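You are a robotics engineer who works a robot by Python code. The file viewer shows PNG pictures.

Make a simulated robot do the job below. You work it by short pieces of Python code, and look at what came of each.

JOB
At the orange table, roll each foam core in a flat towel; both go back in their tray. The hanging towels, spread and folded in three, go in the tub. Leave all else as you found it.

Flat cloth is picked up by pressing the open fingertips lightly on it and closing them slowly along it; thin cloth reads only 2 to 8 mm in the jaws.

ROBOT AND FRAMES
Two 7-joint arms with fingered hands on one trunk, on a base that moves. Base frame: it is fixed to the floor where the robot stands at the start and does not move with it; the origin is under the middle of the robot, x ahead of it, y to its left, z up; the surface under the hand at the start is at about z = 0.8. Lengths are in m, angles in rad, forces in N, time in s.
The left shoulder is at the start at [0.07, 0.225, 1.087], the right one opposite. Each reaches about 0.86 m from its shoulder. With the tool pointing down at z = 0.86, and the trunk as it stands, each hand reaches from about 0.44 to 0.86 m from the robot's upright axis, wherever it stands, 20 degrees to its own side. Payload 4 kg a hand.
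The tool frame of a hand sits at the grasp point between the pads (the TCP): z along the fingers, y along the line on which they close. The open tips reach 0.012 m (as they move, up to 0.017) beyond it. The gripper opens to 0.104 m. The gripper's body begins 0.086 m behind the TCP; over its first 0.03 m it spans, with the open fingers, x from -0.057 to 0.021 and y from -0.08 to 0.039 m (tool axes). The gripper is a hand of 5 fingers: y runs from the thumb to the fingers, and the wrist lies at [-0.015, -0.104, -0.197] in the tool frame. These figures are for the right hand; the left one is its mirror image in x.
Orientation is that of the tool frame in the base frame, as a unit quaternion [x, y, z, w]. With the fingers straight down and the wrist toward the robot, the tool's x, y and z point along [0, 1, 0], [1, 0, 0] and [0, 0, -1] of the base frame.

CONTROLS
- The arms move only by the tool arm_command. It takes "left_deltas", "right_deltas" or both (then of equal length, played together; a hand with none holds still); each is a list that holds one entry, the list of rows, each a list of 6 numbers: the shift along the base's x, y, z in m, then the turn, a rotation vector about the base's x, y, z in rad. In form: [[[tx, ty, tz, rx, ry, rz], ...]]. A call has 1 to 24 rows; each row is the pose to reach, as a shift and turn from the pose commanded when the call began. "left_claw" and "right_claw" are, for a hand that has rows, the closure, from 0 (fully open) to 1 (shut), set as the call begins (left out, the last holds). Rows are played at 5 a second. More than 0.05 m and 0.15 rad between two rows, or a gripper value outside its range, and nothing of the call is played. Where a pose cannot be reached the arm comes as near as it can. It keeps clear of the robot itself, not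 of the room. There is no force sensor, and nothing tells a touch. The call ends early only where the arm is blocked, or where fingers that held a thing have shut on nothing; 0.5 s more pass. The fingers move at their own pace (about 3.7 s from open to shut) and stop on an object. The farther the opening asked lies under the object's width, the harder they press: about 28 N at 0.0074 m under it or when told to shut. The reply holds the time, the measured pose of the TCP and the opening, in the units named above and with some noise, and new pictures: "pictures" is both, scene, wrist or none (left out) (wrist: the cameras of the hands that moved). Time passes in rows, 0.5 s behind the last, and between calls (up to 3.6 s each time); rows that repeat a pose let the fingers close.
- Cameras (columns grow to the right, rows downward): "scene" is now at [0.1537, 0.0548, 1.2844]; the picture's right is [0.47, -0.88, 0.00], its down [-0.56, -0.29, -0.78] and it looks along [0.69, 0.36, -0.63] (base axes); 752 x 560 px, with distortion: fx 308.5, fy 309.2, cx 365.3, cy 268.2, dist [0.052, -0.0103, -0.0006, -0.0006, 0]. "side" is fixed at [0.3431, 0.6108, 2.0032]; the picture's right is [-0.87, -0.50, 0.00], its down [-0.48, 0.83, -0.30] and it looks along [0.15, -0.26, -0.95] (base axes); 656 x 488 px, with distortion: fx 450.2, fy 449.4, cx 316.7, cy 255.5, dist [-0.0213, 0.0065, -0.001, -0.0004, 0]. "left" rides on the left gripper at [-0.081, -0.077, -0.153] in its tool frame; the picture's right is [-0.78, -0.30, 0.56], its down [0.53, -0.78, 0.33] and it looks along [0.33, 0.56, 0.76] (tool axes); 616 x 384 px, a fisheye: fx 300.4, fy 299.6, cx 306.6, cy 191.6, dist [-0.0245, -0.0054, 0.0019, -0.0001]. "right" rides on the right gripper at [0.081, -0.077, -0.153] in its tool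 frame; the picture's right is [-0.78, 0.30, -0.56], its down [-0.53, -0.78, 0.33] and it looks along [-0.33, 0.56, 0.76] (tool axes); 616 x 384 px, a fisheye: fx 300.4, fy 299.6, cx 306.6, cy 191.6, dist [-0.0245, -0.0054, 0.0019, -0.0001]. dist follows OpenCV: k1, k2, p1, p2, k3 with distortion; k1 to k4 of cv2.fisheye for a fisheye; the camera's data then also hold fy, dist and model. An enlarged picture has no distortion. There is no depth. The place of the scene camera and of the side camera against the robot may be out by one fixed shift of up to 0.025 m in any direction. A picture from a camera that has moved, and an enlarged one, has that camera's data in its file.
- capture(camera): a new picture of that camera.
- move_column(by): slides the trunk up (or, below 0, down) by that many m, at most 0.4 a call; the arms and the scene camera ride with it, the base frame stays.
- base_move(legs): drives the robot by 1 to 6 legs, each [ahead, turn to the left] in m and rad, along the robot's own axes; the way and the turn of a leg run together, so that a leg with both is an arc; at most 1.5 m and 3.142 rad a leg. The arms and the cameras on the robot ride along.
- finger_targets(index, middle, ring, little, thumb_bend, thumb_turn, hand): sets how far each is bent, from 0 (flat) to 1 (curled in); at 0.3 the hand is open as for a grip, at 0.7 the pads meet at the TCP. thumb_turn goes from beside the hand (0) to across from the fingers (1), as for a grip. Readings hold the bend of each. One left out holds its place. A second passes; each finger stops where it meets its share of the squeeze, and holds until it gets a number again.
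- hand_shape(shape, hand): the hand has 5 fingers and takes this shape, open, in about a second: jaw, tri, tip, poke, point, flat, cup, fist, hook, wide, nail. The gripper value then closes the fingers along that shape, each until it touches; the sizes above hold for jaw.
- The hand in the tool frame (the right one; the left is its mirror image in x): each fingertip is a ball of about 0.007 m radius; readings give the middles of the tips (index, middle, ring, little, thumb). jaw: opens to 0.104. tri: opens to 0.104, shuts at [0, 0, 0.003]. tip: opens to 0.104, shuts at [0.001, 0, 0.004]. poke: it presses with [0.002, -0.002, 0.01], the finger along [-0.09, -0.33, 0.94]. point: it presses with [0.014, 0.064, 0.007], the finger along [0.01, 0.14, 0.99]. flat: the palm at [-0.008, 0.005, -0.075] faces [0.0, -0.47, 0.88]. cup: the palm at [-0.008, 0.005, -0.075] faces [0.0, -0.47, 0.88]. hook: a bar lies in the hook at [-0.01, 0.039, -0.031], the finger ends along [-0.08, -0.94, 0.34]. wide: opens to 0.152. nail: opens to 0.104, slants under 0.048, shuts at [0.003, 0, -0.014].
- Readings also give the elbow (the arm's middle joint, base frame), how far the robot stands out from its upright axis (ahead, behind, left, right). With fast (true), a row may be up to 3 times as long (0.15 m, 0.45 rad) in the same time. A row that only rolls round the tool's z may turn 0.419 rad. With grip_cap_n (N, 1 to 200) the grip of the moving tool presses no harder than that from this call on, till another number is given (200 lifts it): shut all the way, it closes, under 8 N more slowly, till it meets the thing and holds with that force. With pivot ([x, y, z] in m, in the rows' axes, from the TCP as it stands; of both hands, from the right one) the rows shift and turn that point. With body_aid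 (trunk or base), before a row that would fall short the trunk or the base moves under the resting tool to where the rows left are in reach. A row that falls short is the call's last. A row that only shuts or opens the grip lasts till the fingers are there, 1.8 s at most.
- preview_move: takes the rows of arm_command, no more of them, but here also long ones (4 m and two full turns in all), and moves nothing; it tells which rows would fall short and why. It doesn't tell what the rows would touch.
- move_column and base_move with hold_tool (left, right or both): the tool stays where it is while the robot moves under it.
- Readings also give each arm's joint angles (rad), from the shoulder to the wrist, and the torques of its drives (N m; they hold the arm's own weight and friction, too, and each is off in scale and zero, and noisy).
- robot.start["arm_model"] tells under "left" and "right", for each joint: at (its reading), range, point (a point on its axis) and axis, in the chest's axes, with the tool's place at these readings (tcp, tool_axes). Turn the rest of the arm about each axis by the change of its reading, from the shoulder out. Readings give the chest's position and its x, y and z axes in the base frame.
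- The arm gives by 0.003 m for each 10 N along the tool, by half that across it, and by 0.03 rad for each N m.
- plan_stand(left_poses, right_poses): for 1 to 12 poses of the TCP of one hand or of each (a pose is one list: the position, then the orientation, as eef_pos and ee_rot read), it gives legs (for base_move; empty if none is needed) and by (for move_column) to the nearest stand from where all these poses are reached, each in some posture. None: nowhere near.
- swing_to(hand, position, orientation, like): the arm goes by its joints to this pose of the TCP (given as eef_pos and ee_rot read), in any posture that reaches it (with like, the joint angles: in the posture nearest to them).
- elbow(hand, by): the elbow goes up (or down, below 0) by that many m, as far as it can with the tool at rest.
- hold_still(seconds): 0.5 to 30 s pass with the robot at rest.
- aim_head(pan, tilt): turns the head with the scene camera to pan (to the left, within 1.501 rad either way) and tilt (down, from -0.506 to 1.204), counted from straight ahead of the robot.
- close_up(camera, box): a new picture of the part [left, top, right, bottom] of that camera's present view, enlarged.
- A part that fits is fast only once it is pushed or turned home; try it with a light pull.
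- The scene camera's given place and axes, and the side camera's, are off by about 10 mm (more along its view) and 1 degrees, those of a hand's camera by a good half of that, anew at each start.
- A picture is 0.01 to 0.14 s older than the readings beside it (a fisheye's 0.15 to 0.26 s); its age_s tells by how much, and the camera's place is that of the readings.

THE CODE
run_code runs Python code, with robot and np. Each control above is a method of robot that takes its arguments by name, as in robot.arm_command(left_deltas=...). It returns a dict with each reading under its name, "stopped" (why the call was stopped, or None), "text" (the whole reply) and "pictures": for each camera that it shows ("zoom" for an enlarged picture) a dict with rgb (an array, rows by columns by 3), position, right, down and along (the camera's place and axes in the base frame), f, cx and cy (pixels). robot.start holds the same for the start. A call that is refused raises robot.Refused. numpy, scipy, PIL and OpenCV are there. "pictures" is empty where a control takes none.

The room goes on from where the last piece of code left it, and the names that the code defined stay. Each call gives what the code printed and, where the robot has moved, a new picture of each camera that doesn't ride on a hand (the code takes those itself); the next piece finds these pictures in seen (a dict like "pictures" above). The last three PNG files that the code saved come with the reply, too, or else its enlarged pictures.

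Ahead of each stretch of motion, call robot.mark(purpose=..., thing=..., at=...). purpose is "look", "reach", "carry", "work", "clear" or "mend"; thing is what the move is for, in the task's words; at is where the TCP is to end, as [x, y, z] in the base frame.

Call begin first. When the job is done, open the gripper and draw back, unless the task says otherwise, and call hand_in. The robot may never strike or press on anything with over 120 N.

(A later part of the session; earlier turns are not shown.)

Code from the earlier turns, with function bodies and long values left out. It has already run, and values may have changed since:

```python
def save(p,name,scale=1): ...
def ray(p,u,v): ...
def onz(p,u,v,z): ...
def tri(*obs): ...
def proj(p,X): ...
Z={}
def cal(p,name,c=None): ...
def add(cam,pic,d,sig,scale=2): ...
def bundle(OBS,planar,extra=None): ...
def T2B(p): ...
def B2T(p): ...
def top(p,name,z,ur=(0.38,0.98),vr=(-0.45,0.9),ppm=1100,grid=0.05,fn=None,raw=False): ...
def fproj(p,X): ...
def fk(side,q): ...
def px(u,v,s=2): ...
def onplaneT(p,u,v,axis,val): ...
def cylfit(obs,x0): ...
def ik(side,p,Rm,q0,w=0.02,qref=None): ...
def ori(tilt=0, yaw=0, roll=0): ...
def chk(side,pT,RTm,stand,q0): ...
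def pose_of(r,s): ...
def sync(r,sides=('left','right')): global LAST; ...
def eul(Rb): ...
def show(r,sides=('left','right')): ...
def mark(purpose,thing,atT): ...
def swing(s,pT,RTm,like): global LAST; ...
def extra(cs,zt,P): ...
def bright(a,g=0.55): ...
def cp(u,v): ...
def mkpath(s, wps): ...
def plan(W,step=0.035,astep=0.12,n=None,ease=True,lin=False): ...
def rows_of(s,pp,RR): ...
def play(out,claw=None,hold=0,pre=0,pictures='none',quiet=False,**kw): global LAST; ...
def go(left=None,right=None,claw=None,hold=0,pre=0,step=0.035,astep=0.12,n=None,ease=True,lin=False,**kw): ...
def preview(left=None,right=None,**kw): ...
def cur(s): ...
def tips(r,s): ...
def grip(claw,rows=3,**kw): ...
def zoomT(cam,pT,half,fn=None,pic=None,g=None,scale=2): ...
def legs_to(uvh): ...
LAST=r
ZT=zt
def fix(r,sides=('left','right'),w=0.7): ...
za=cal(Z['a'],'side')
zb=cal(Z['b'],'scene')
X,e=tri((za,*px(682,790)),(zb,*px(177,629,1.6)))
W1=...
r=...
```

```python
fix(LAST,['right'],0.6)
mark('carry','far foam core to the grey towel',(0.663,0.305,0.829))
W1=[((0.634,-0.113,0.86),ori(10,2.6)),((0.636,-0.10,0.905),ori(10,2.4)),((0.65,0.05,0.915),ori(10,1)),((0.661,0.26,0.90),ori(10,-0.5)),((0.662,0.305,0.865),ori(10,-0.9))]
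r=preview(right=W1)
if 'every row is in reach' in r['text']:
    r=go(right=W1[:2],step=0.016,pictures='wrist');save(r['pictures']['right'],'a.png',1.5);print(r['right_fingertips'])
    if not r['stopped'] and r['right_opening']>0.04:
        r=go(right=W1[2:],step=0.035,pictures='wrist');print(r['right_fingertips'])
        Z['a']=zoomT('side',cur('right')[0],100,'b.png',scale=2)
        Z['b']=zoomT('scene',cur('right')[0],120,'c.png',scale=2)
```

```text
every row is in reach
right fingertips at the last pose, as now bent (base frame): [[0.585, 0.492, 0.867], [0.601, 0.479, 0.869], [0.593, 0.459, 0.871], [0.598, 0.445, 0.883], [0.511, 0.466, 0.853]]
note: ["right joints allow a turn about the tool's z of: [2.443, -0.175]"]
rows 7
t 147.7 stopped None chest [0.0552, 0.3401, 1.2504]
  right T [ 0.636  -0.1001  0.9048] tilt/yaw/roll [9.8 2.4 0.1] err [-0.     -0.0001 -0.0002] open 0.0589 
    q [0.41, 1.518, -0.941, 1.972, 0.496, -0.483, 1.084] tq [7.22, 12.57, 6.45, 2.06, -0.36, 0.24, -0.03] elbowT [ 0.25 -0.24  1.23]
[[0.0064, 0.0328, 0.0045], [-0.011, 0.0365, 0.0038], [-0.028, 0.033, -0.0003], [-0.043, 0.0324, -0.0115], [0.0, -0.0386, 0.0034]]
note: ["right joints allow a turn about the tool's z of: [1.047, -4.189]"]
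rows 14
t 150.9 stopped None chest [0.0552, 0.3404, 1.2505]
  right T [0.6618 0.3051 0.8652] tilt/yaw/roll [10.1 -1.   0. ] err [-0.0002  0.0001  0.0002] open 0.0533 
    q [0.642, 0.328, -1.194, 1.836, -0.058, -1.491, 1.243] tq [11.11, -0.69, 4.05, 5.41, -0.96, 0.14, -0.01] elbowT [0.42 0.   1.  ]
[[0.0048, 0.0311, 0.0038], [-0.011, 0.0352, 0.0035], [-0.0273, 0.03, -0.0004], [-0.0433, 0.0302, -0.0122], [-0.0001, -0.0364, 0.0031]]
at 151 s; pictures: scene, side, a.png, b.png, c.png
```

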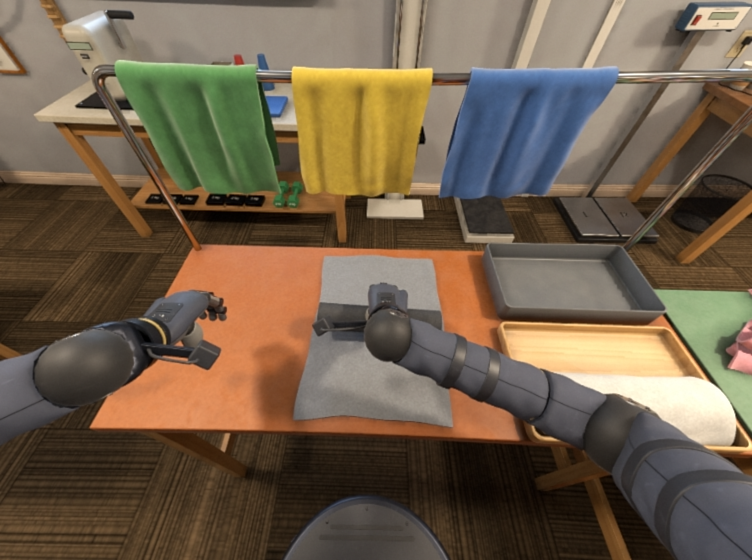

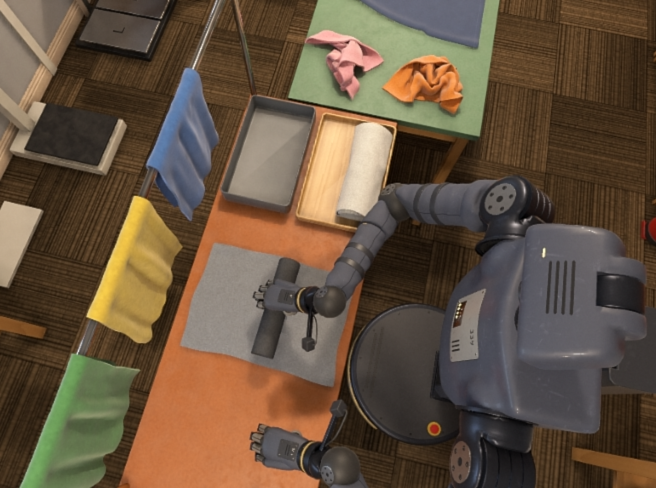

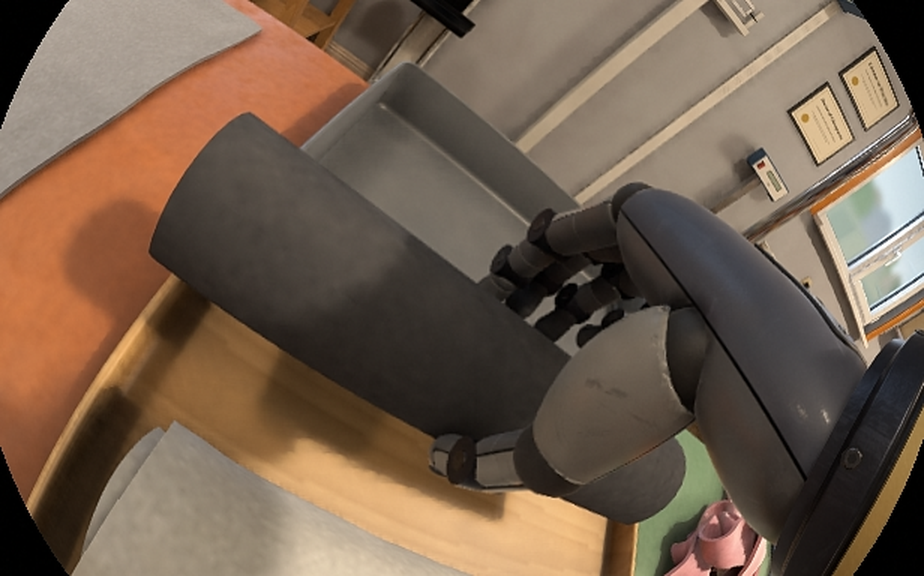

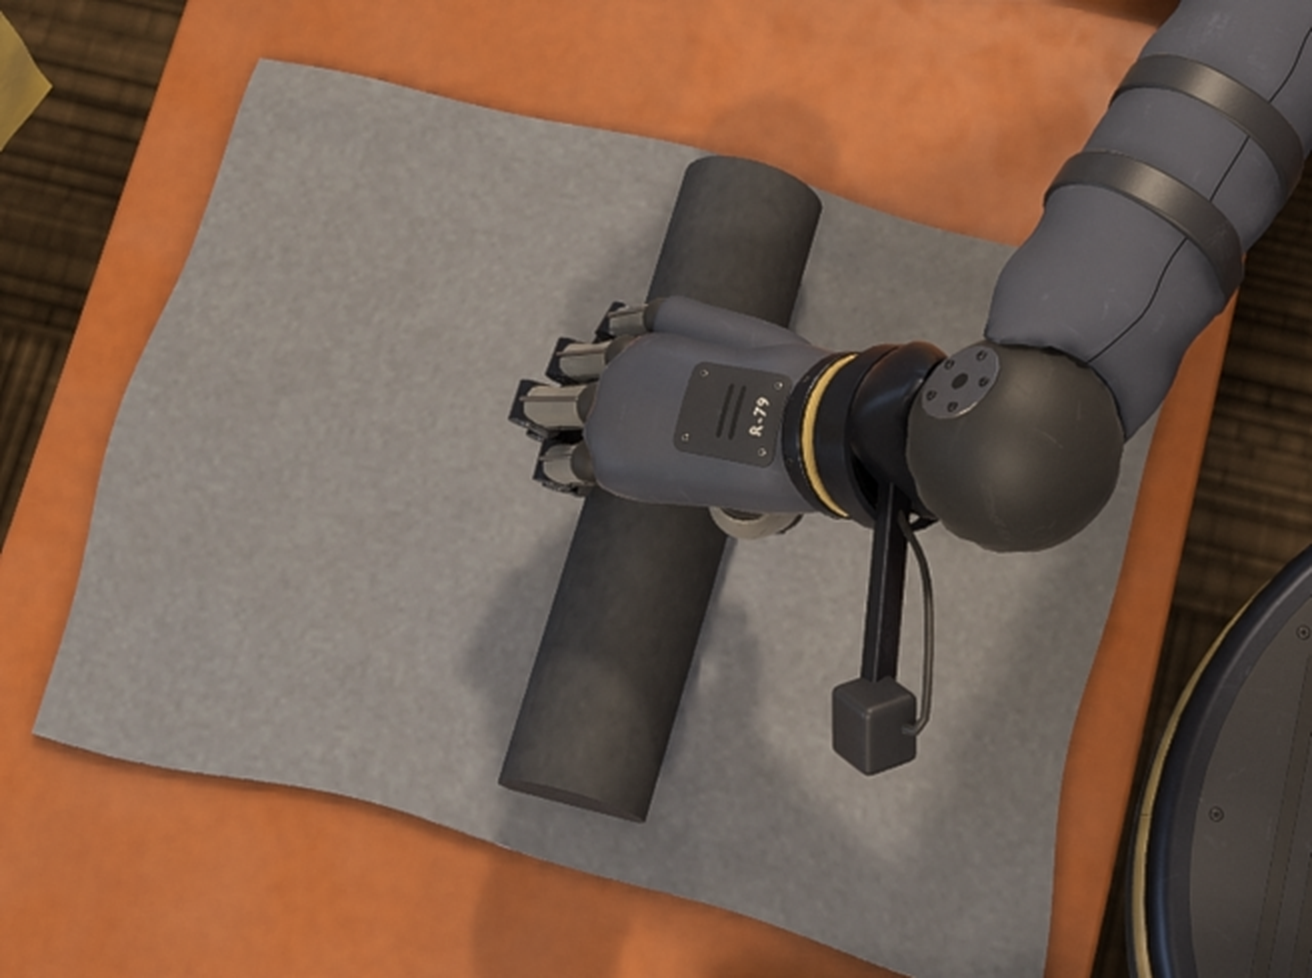

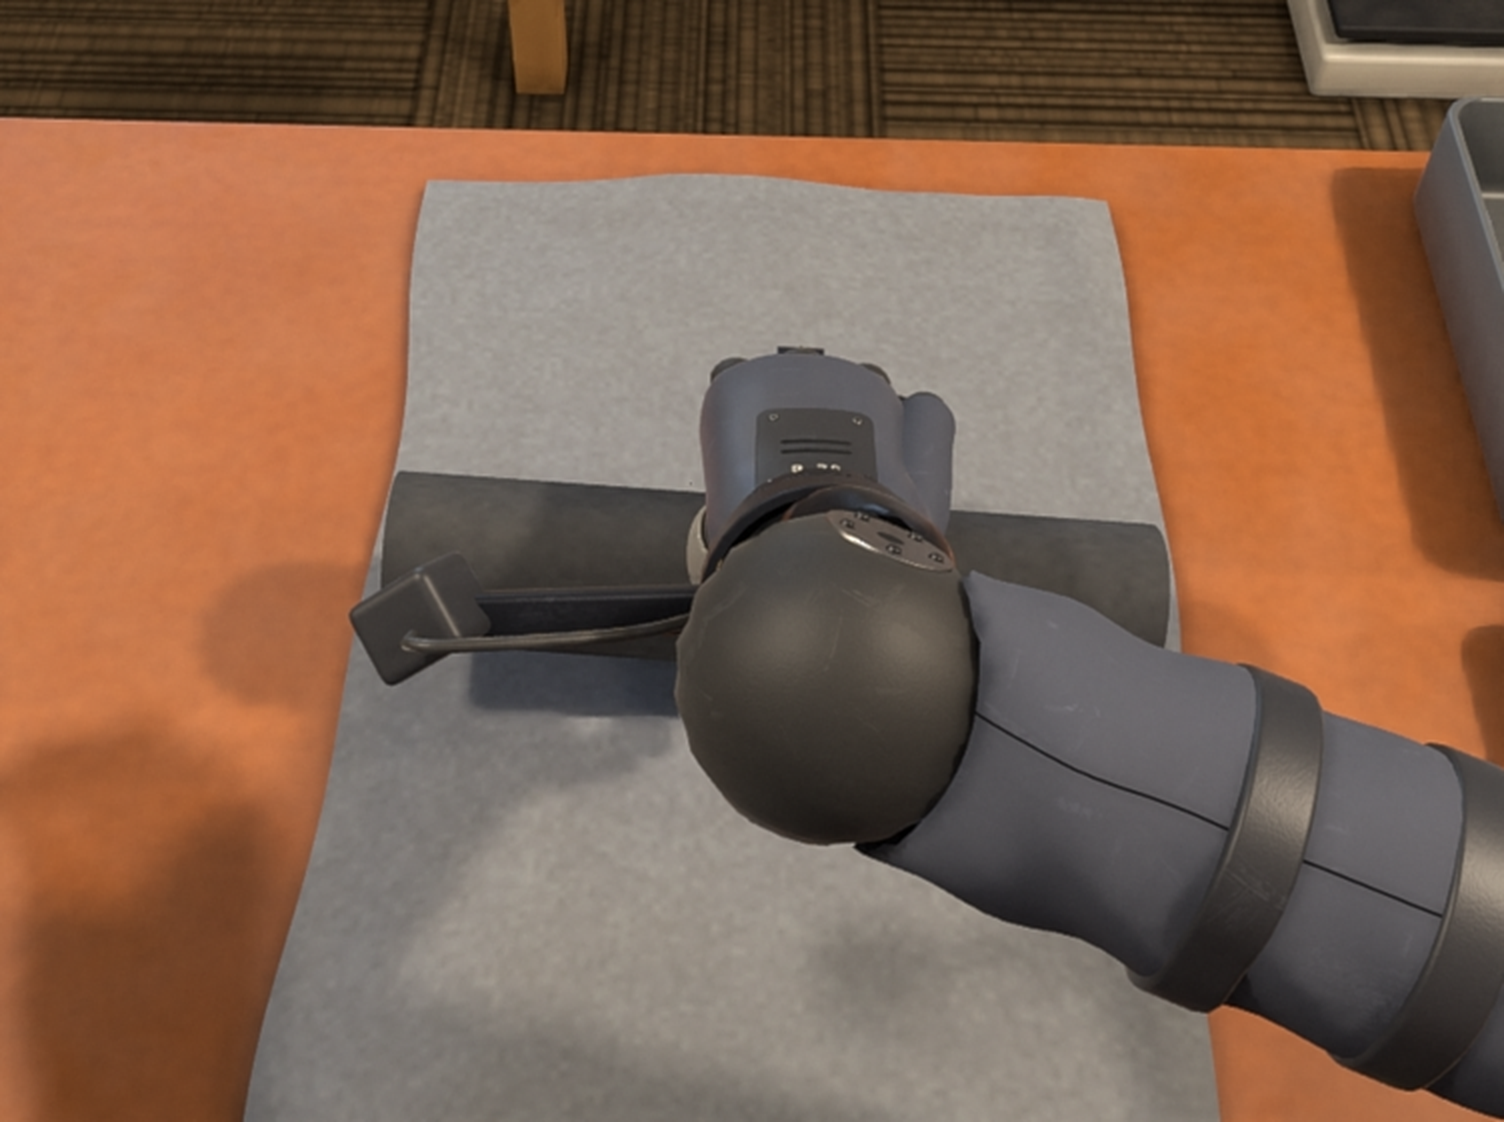

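```python
za=cal(Z['a'],'side')
a_=[B2T(onz(za,*px(*uv),0.85)) for uv in [(689,168),(499,781),(821,205),(646,820)]];print(a_)
yaw=-np.degrees(np.arctan2((a_[1]-a_[0])[0]+(a_[3]-a_[2])[0],(a_[1]-a_[0])[1]+(a_[3]-a_[2])[1]));c=np.mean(a_,0);print(yaw,c)
z=robot.close_up(camera='side',box=[280,95,420,250])['pictures']['zoom']
top(z,'side',0.826,ur=(0.42,0.74),vr=(-0.37,0.07),ppm=2600,grid=0.02,fn='a.png')
```

```text
[array([0.6875, 0.1686, 0.85  ]), array([0.6956, 0.428 , 0.85  ]), array([0.6301, 0.1714, 0.85  ]), array([0.6359, 0.429 , 0.85  ])]
-1.5386427687375588 [0.6623 0.2992 0.85  ]
at 151 s; pictures: a.png
```

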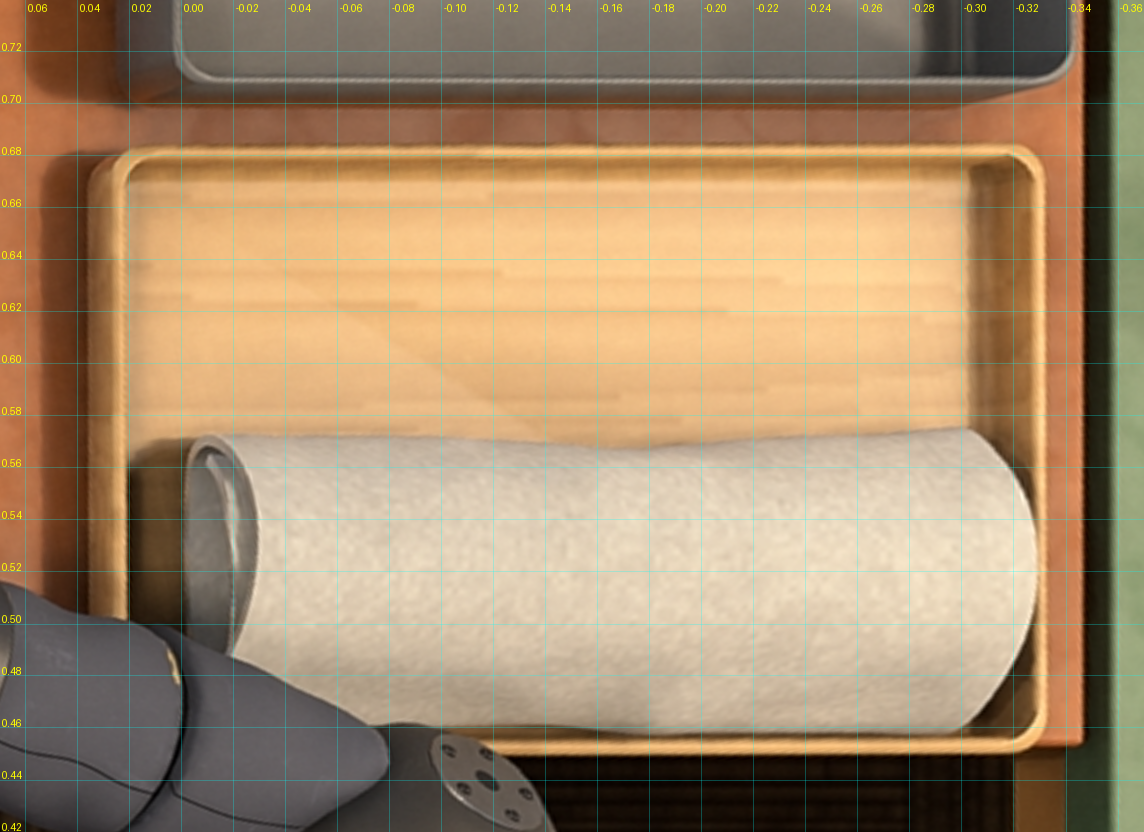

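```python
r=go(right=[((0.662,0.308,0.829),ori(10,-0.3))],step=0.012)
mark('clear','far foam core',(0.65,0.29,0.895))
r=grip({'right':0.08},rows=1,grip_cap_n=20)
s0=cal(Z['sd1'],'side')
print('near edge',[B2T(onz(s0,*px(*uv),ZT+.0035))[:2] for uv in [(1100,403),(1080,480),(1055,590),(1028,690),(1015,760),(1008,830),(999,903)]])
Wr=[((0.661,0.305,0.875),ori(9)),((0.62,0.265,0.895),ori(6)),((0.54,0.20,0.878),ori(2)),((0.502,0.192,0.83),ori(0))]
Wl=[((0.565,0.585,0.94),ori(9)),((0.55,0.55,0.905),ori(6)),((0.525,0.47,0.865),ori(2)),((0.504,0.428,0.83),ori(0))]
r=preview(left=Wl,right=Wr)
```

```text
note: ["right joints allow a turn about the tool's z of: [1.222, -4.189]"]
rows 6
t 152.4 stopped None chest [0.0552, 0.3403, 1.2504]
  right T [0.662  0.3079 0.8288] tilt/yaw/roll [10.1 -0.5 -0.1] err [-0.     -0.0001 -0.0002] open 0.0536 
    q [0.6, 0.318, -1.216, 1.751, -0.108, -1.398, 1.271] tq [10.96, -0.84, 3.65, 5.21, -0.92, 0.14, 0.0] elbowT [0.41 0.01 0.99]
note: ["right joints allow a turn about the tool's z of: [1.222, -4.189]"]
rows 1
t 153.6 stopped None chest [0.0552, 0.3403, 1.2504]
  right T [0.6621 0.3075 0.8289] tilt/yaw/roll [10.1 -0.5  0. ] err [ 0.0001 -0.0005 -0.0001] open 0.0939 
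    q [0.6, 0.318, -1.215, 1.751, -0.108, -1.398, 1.271] tq [11.0, -1.07, 3.76, 5.44, -0.83, 0.08, -0.04] elbowT [0.41 0.01 0.99]
near edge [array([0.4748, 0.2083]), array([0.4763, 0.2496]), array([0.4767, 0.3068]), array([0.4791, 0.358 ]), array([0.4779, 0.3924]), array([0.474 , 0.4256]), array([0.4707, 0.4598])]
every row is in reach
left fingertips at the last pose, as now bent (base frame): [[0.394, 0.552, 0.826], [0.39, 0.568, 0.826], [0.386, 0.584, 0.83], [0.383, 0.599, 0.842], [0.338, 0.542, 0.827]]
right fingertips at the last pose, as now bent (base frame): [[0.48, 0.345, 0.826], [0.485, 0.329, 0.826], [0.489, 0.312, 0.83], [0.489, 0.296, 0.846], [0.376, 0.308, 0.827]]
at 154 s; pictures: scene, side
```

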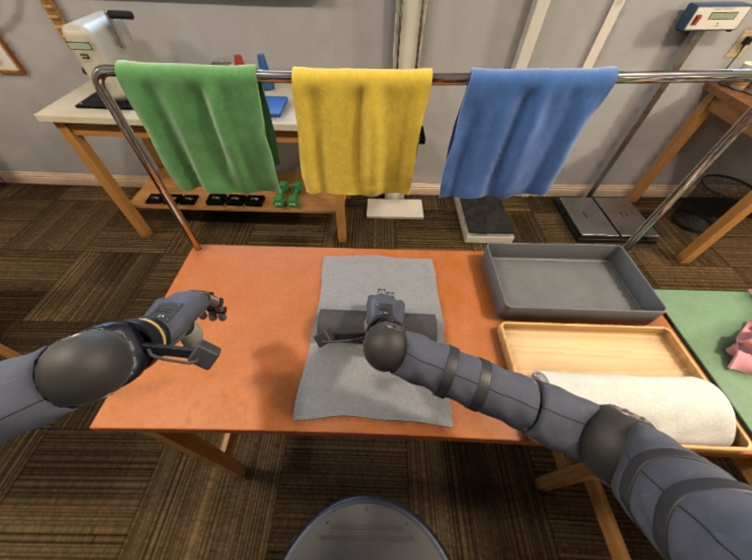

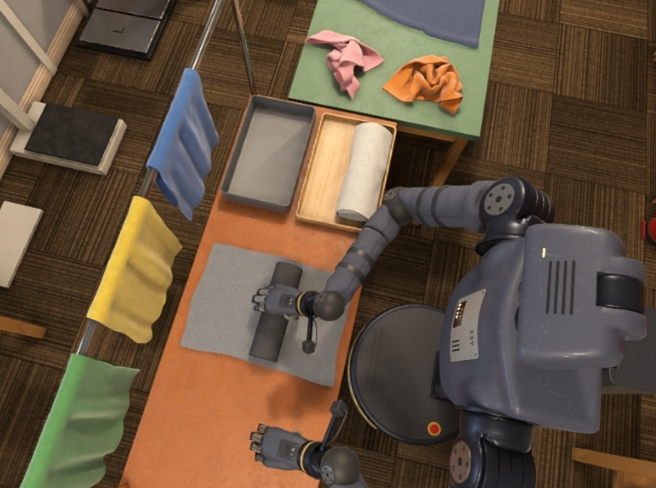

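```python
mark('reach','near edge of the grey towel',(0.504,0.192,0.813))
Wr=Wr[:-1]+[((0.504,0.192,0.83),ori(0)),((0.504,0.192,ZT+0.0125),ori(0))]
Wl=Wl[:-1]+[((0.505,0.427,0.83),ori(0)),((0.505,0.427,ZT+0.0125),ori(0))]
out=plan({'left':Wl,'right':Wr},step=0.03)
print(B2T(out['right'][0]))
r=play(out,claw={'left':0.64,'right':0.64},hold=1,pictures='wrist')
for s in('left','right'): print(tips(r,s))
save(r['pictures']['left'],'a.png',1.5);save(r['pictures']['right'],'b.png',1.5)
```

```text
[[0.6619 0.3076 0.8475]
 [0.6612 0.3055 0.8727]
 [0.6513 0.2945 0.886 ]
 [0.6283 0.2726 0.8942]
 [0.6076 0.2535 0.8945]
 [0.5861 0.233  0.8916]
 [0.5645 0.2143 0.8866]
 [0.5444 0.2016 0.8798]
 [0.5243 0.196  0.8667]
 [0.5067 0.1925 0.842 ]
 [0.504  0.192  0.8227]
 [0.504  0.192  0.8129]]
note: ["left joints allow a turn about the tool's z of: [5.061, -1.222]", "right joints allow a turn about the tool's z of: [1.222, -5.236]"]
rows 13
t 156.7 stopped None chest [0.0546, 0.3401, 1.2502]
  left T [0.5053 0.4252 0.8146] tilt/yaw/roll [ 0.2  0.1 -0. ] err [ 0.0003 -0.0018  0.0017] open 0.0378 
    q [0.164, 0.623, -1.026, 2.227, -0.127, -1.459, 1.133] tq [4.67, 2.77, 2.05, 5.42, -0.22, 0.34, 0.01] elbowT [0.27 0.72 0.98]
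  right T [0.504  0.1916 0.8142] tilt/yaw/roll [ 0.2 -0.1  0.3] err [ 0.     -0.0004  0.0013] open 0.0369 
    q [0.328, 0.754, -1.225, 2.257, -0.08, -1.461, 1.349] tq [4.85, 4.17, 1.83, 4.9, -0.21, 0.0, -0.13] elbowT [ 0.31 -0.12  1.01]
[[0.5298 0.4194 0.8108]
 [0.5312 0.4363 0.8103]
 [0.5309 0.4518 0.8143]
 [0.5343 0.4682 0.8278]
 [0.478  0.4253 0.8111]]
[[0.5288 0.1977 0.8112]
 [0.5288 0.1805 0.8103]
 [0.53   0.1643 0.8144]
 [0.5321 0.1485 0.8274]
 [0.4772 0.1915 0.8112]]
at 157 s; pictures: scene, side, a.png, b.png
```

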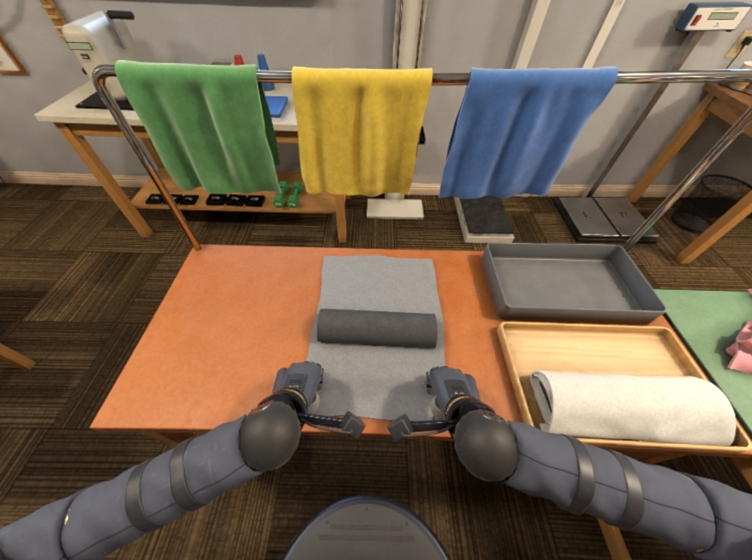

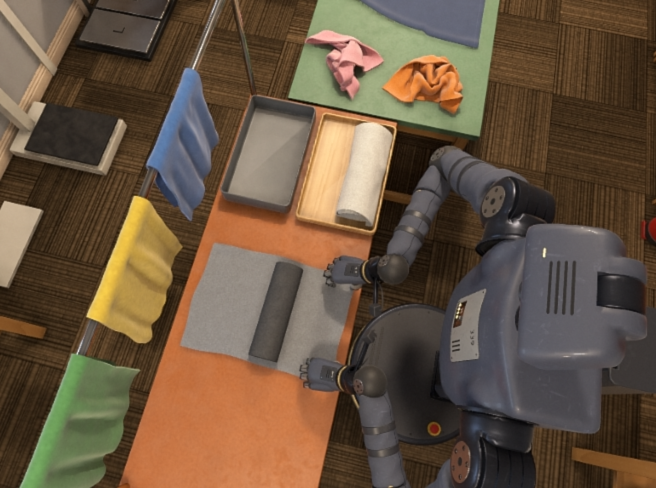

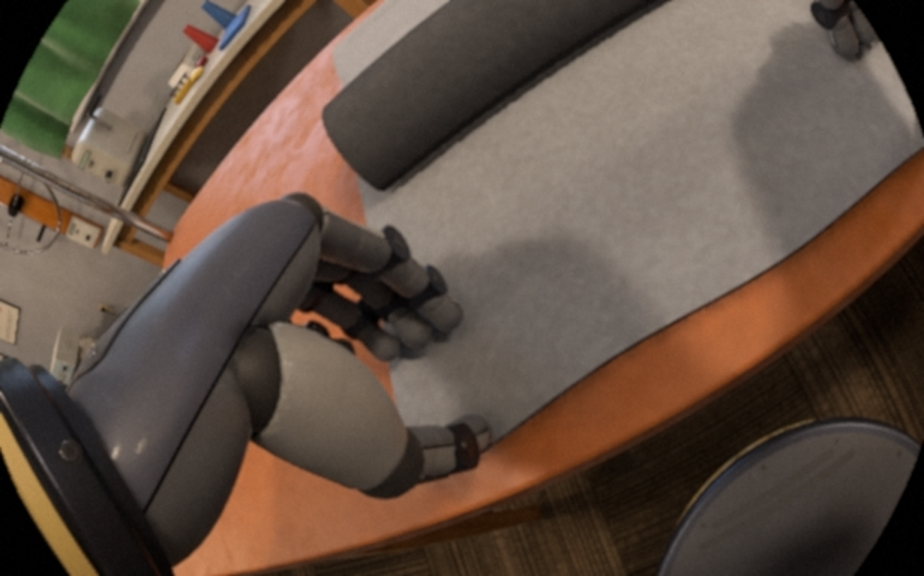

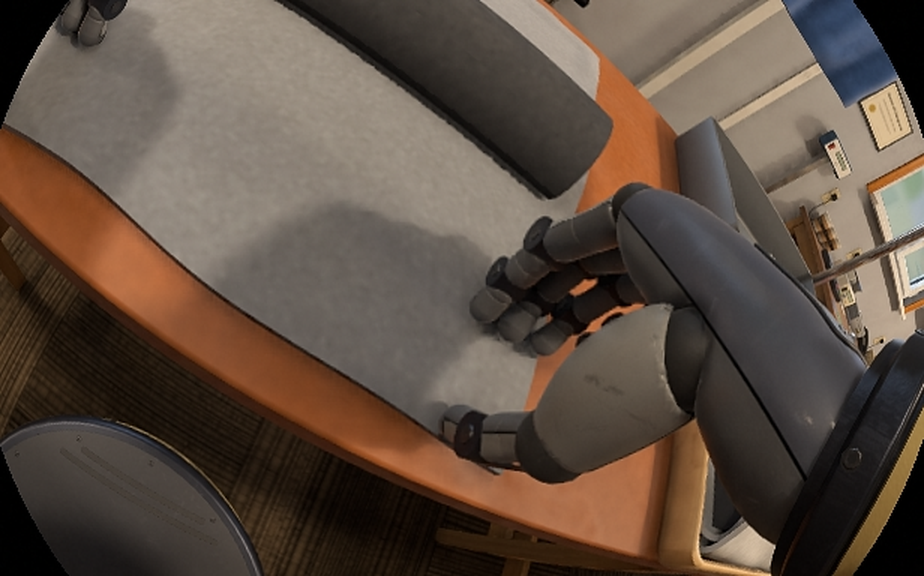

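```python
r=go(left=[((0.520,0.427,ZT+0.012),ori())],right=[((0.519,0.192,ZT+0.012),ori())],claw={'left':1,'right':1},n=7,hold=1,ease=False,lin=True,pictures='wrist')
save(r['pictures']['left'],'a.png',1.5);save(r['pictures']['right'],'b.png',1.5)
z=robot.close_up(camera='side',box=[170,225,390,400])['pictures']['zoom']
top(z,'side',0.812,ur=(0.44,0.94),vr=(0.1,0.5),ppm=2000,grid=0.02,fn='c.png')
```

```text
note: ["left joints allow a turn about the tool's z of: [4.887, -1.222]", "right joints allow a turn about the tool's z of: [1.222, -5.061]"]
rows 8
t 158.8 stopped None chest [0.0541, 0.3399, 1.2501]
  left T [0.5199 0.4248 0.8151] tilt/yaw/roll [ 0.1  0.1 -0.1] err [-0.0001 -0.0022  0.0027] open 0.0 
    q [0.192, 0.611, -1.007, 2.196, -0.091, -1.447, 1.114] tq [5.19, 3.36, 2.67, 4.1, -0.64, -0.07, -0.06] elbowT [0.27 0.71 0.98]
  right T [0.5185 0.1924 0.8147] tilt/yaw/roll [ 0.1 -0.   0.4] err [-0.0005  0.0004  0.0023] open 0.0 
    q [0.353, 0.744, -1.204, 2.225, -0.044, -1.442, 1.328] tq [4.97, 4.72, 1.85, 3.58, -0.48, -0.35, -0.09] elbowT [ 0.32 -0.12  1.01]
at 159 s; pictures: scene, side, a.png, b.png, c.png
```

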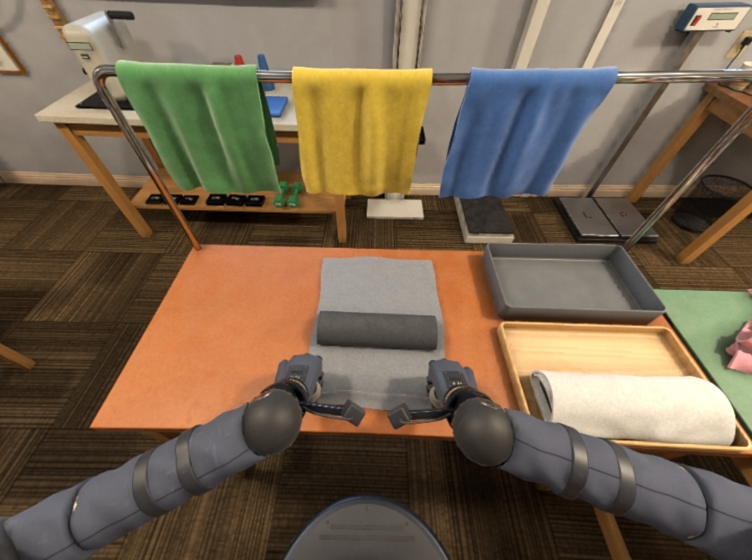

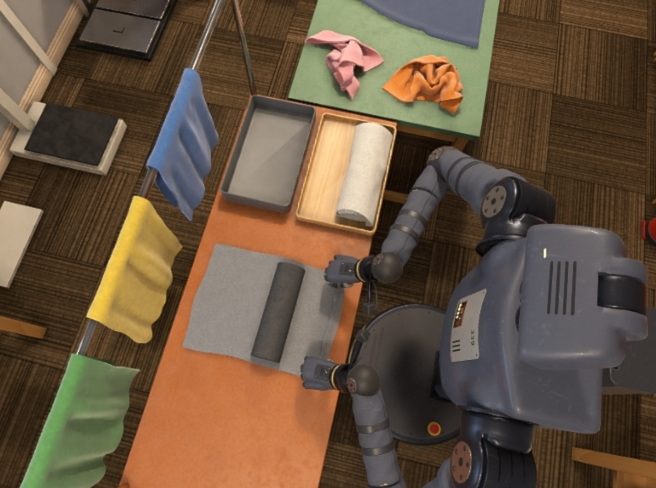

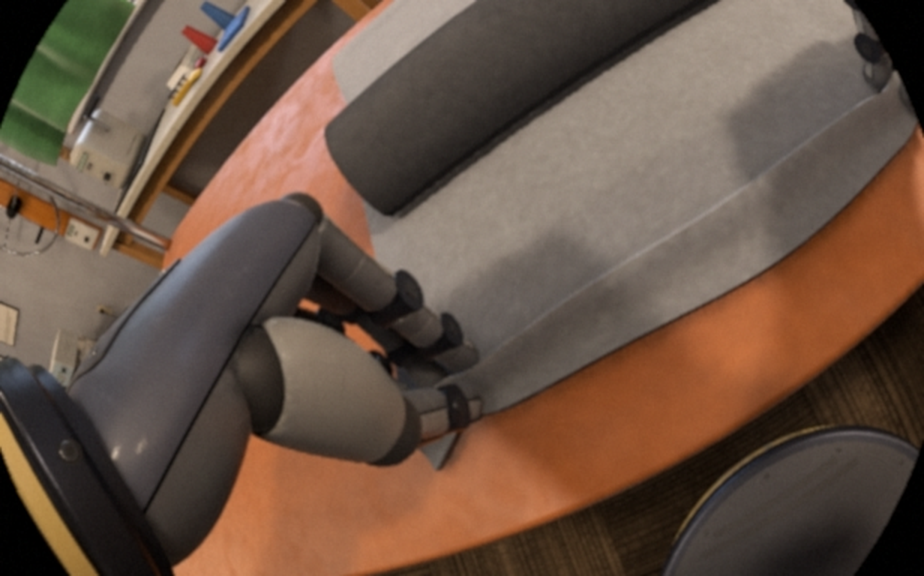

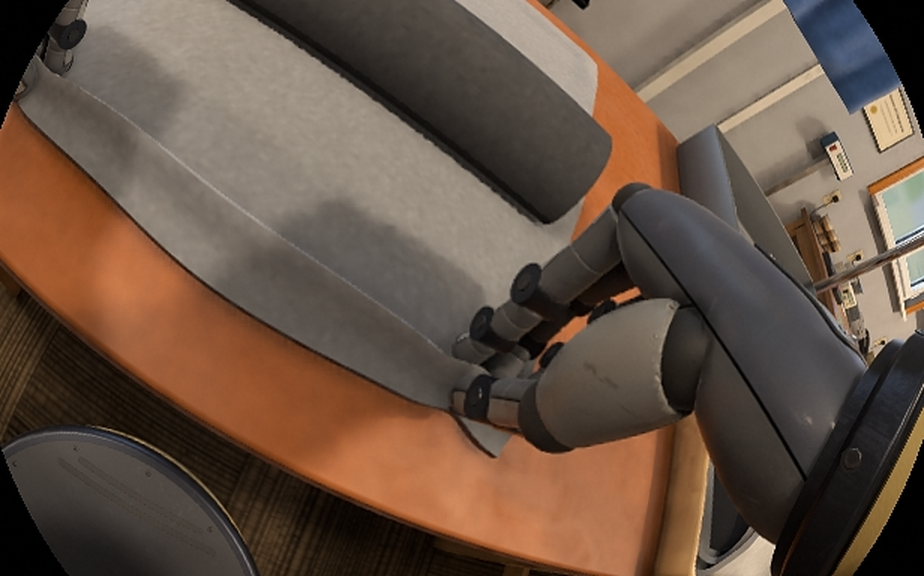

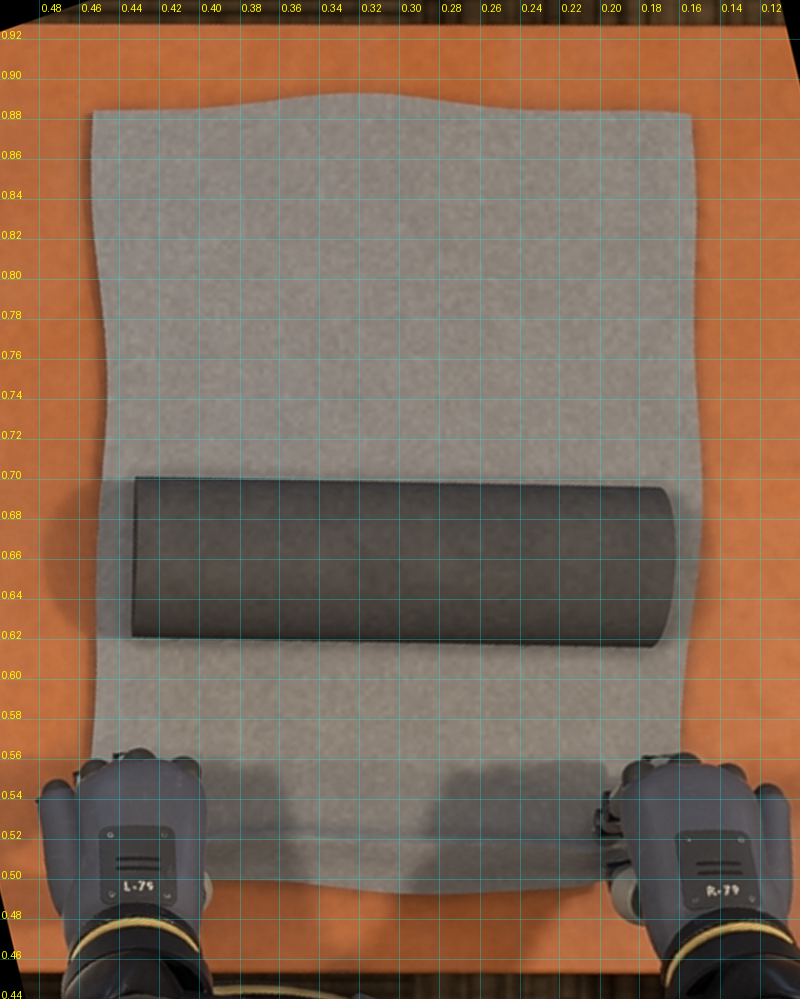

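```python
mark('work','near flap of the grey towel over the core',(0.70,0.186,0.858))
def nearflap(c,v,k=0.0):
    return [((c-0.136+k,v,0.838),ori(0)),((c-0.107+k*0.7,v-0.001,0.880-k*0.7),ori(-3)),((c-0.045,v-0.003,0.908-k),ori(-12)),((c+0.010-k*0.6,v-0.005,0.898-k*0.7),ori(-24)),((c+0.046-k*0.7,v-0.006,0.858+k*0.5),ori(-35))]
Wl=nearflap(0.661,0.427);Wr=nearflap(0.656,0.192,0.004)
r=preview(left=Wl,right=Wr)
if 'every row is in reach' in r['text']:
    r=go(left=Wl,right=Wr,step=0.022,astep=0.09,pictures='wrist')
    save(r['pictures']['right'],'b.png',1.5)
    zoomT('scene',(0.68,0.30,0.83),120,'c.png',scale=1.5)
```

```text
every row is in reach
left fingertips at the last pose, as now bent (base frame): [[0.565, 0.593, 0.852], [0.561, 0.61, 0.853], [0.554, 0.625, 0.859], [0.559, 0.643, 0.867], [0.552, 0.596, 0.861]]
right fingertips at the last pose, as now bent (base frame): [[0.619, 0.378, 0.854], [0.623, 0.362, 0.855], [0.627, 0.346, 0.859], [0.64, 0.334, 0.868], [0.609, 0.37, 0.863]]
note: ["left joints allow a turn about the tool's z of: [1.222, -1.222]", "right joints allow a turn about the tool's z of: [1.396, -1.396]"]
rows 14
t 162.3 stopped None chest [0.0551, 0.3399, 1.2508]
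  left T [0.7069 0.4187 0.8594] tilt/yaw/roll [-35.   -0.5   0.1] err [-0.0001 -0.0023  0.0014] open 0.0 
    q [0.85, 0.183, -0.759, 1.155, 0.641, -1.705, 0.559] tq [16.51, 0.0, 3.37, 5.08, -0.22, 0.18, 0.03] elbowT [0.47 0.59 1.05]
  right T [0.6985 0.1856 0.8605] tilt/yaw/roll [-35.1   0.2   0.2] err [-0.0007 -0.0004  0.0005] open 0.0 
    q [0.895, 0.372, -0.935, 1.274, 0.855, -1.639, 0.675] tq [15.18, 1.86, 4.06, 4.2, -0.16, -0.08, 0.02] elbowT [ 0.48 -0.01  1.06]
at 162 s; pictures: scene, side, b.png, c.png
```

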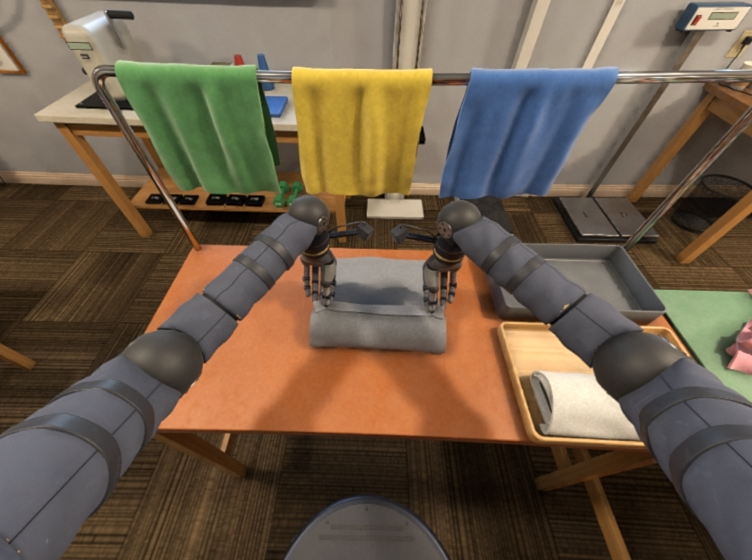

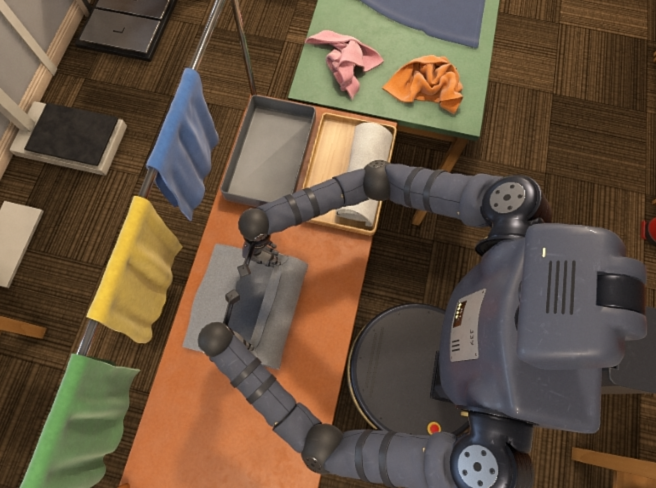

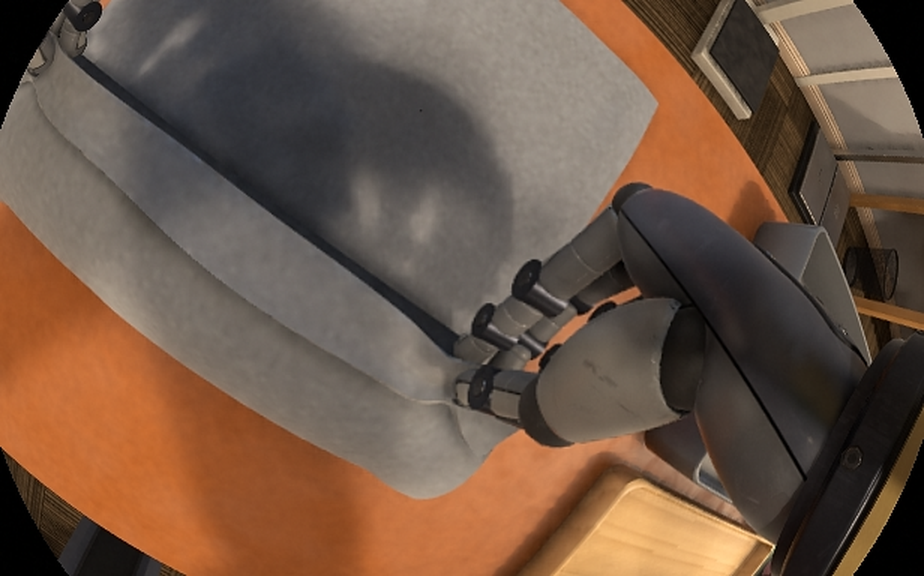

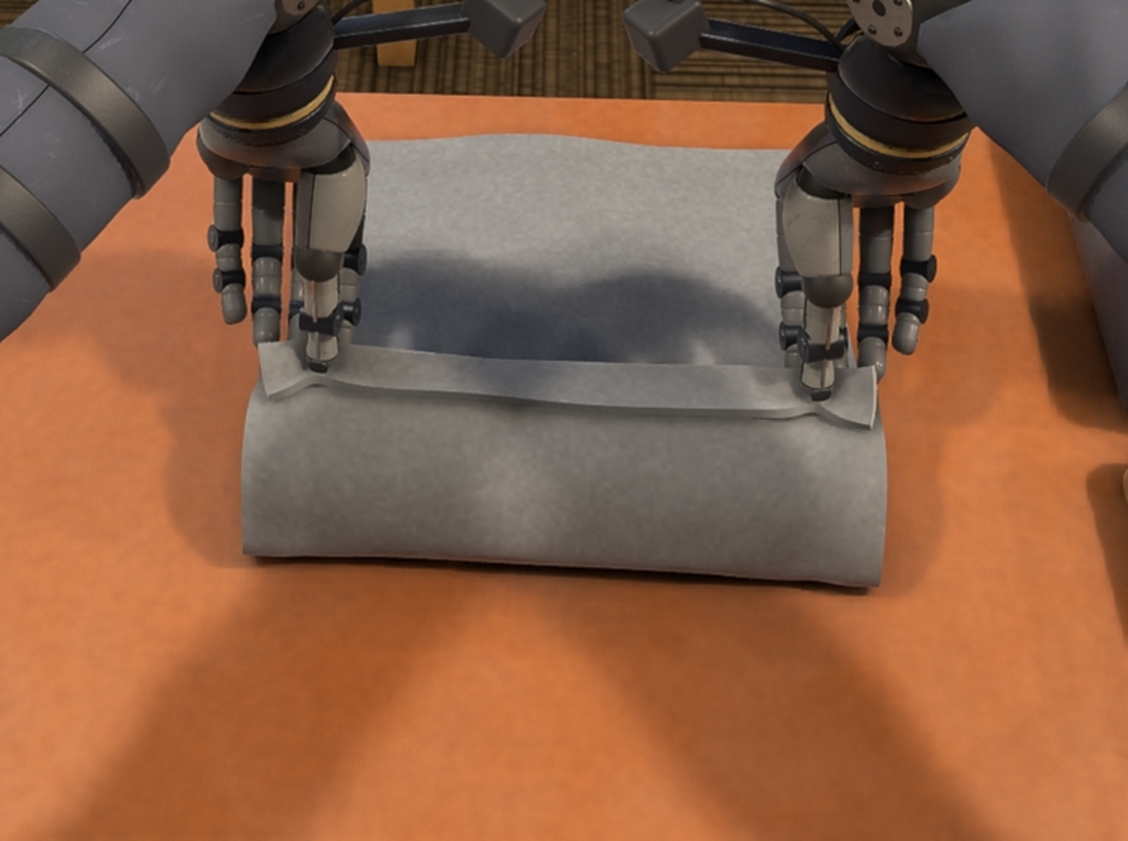

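```python
mark('reach','far edge of the grey towel',(0.853,0.186,0.813))
def release_fwd(c,v,ue,ve):
    return [((c+0.060,v,0.862),ori(-35)),((c+0.088,v,0.885),ori(-28)),((c+0.125,v,0.892),ori(-15)),((ue-0.018,ve,0.86),ori(-4)),((ue,ve,0.83),ori(0))]
Wl=release_fwd(0.661,0.421,0.855,0.421);Wr=release_fwd(0.654,0.186,0.853,0.186)
r=preview(left=Wl,right=Wr)
if 'every row is in reach' in r['text']:
    r=go(left=Wl,right=Wr,claw={'left':0.65,'right':0.65},pre=4,step=0.022,astep=0.09,pictures='wrist')
    save(r['pictures']['left'],'a.png',1.5);save(r['pictures']['right'],'b.png',1.5)
    z=robot.close_up(camera='scene',box=[255,230,505,420])['pictures']['zoom'];save(z,'c.png',1.5)
```

```text
every row is in reach
left fingertips at the last pose, as now bent (base frame): [[0.711, 0.635, 0.825], [0.705, 0.652, 0.826], [0.696, 0.666, 0.83], [0.695, 0.683, 0.843], [0.697, 0.637, 0.826]]
right fingertips at the last pose, as now bent (base frame): [[0.77, 0.422, 0.826], [0.774, 0.406, 0.827], [0.775, 0.389, 0.829], [0.781, 0.375, 0.842], [0.757, 0.413, 0.826]]
note: ["left joints allow a turn about the tool's z of: [0.873, -0.873]", "right joints allow a turn about the tool's z of: [1.047, -1.047]"]
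rows 16
t 166.6 stopped None chest [0.0554, 0.3401, 1.2509]
  left T [0.8553 0.4191 0.8303] tilt/yaw/roll [-0.1  0.1  0.2] err [ 0.0003 -0.0019  0.0003] open 0.036 
    q [0.874, 0.134, -0.826, 0.922, 0.318, -0.998, 0.613] tq [18.18, -0.54, 3.36, 5.81, -0.42, 0.54, 0.03] elbowT [0.47 0.57 1.05]
  right T [0.8525 0.1852 0.8295] tilt/yaw/roll [-0.1  0.1 -0.1] err [-0.0005 -0.0008 -0.0005] open 0.0372 
    q [0.904, 0.29, -0.99, 1.019, 0.449, -0.983, 0.716] tq [16.7, 0.23, 3.67, 4.03, -0.43, 0.47, -0.01] elbowT [0.48 0.01 1.06]
at 167 s; pictures: scene, side, a.png, b.png, c.png
```

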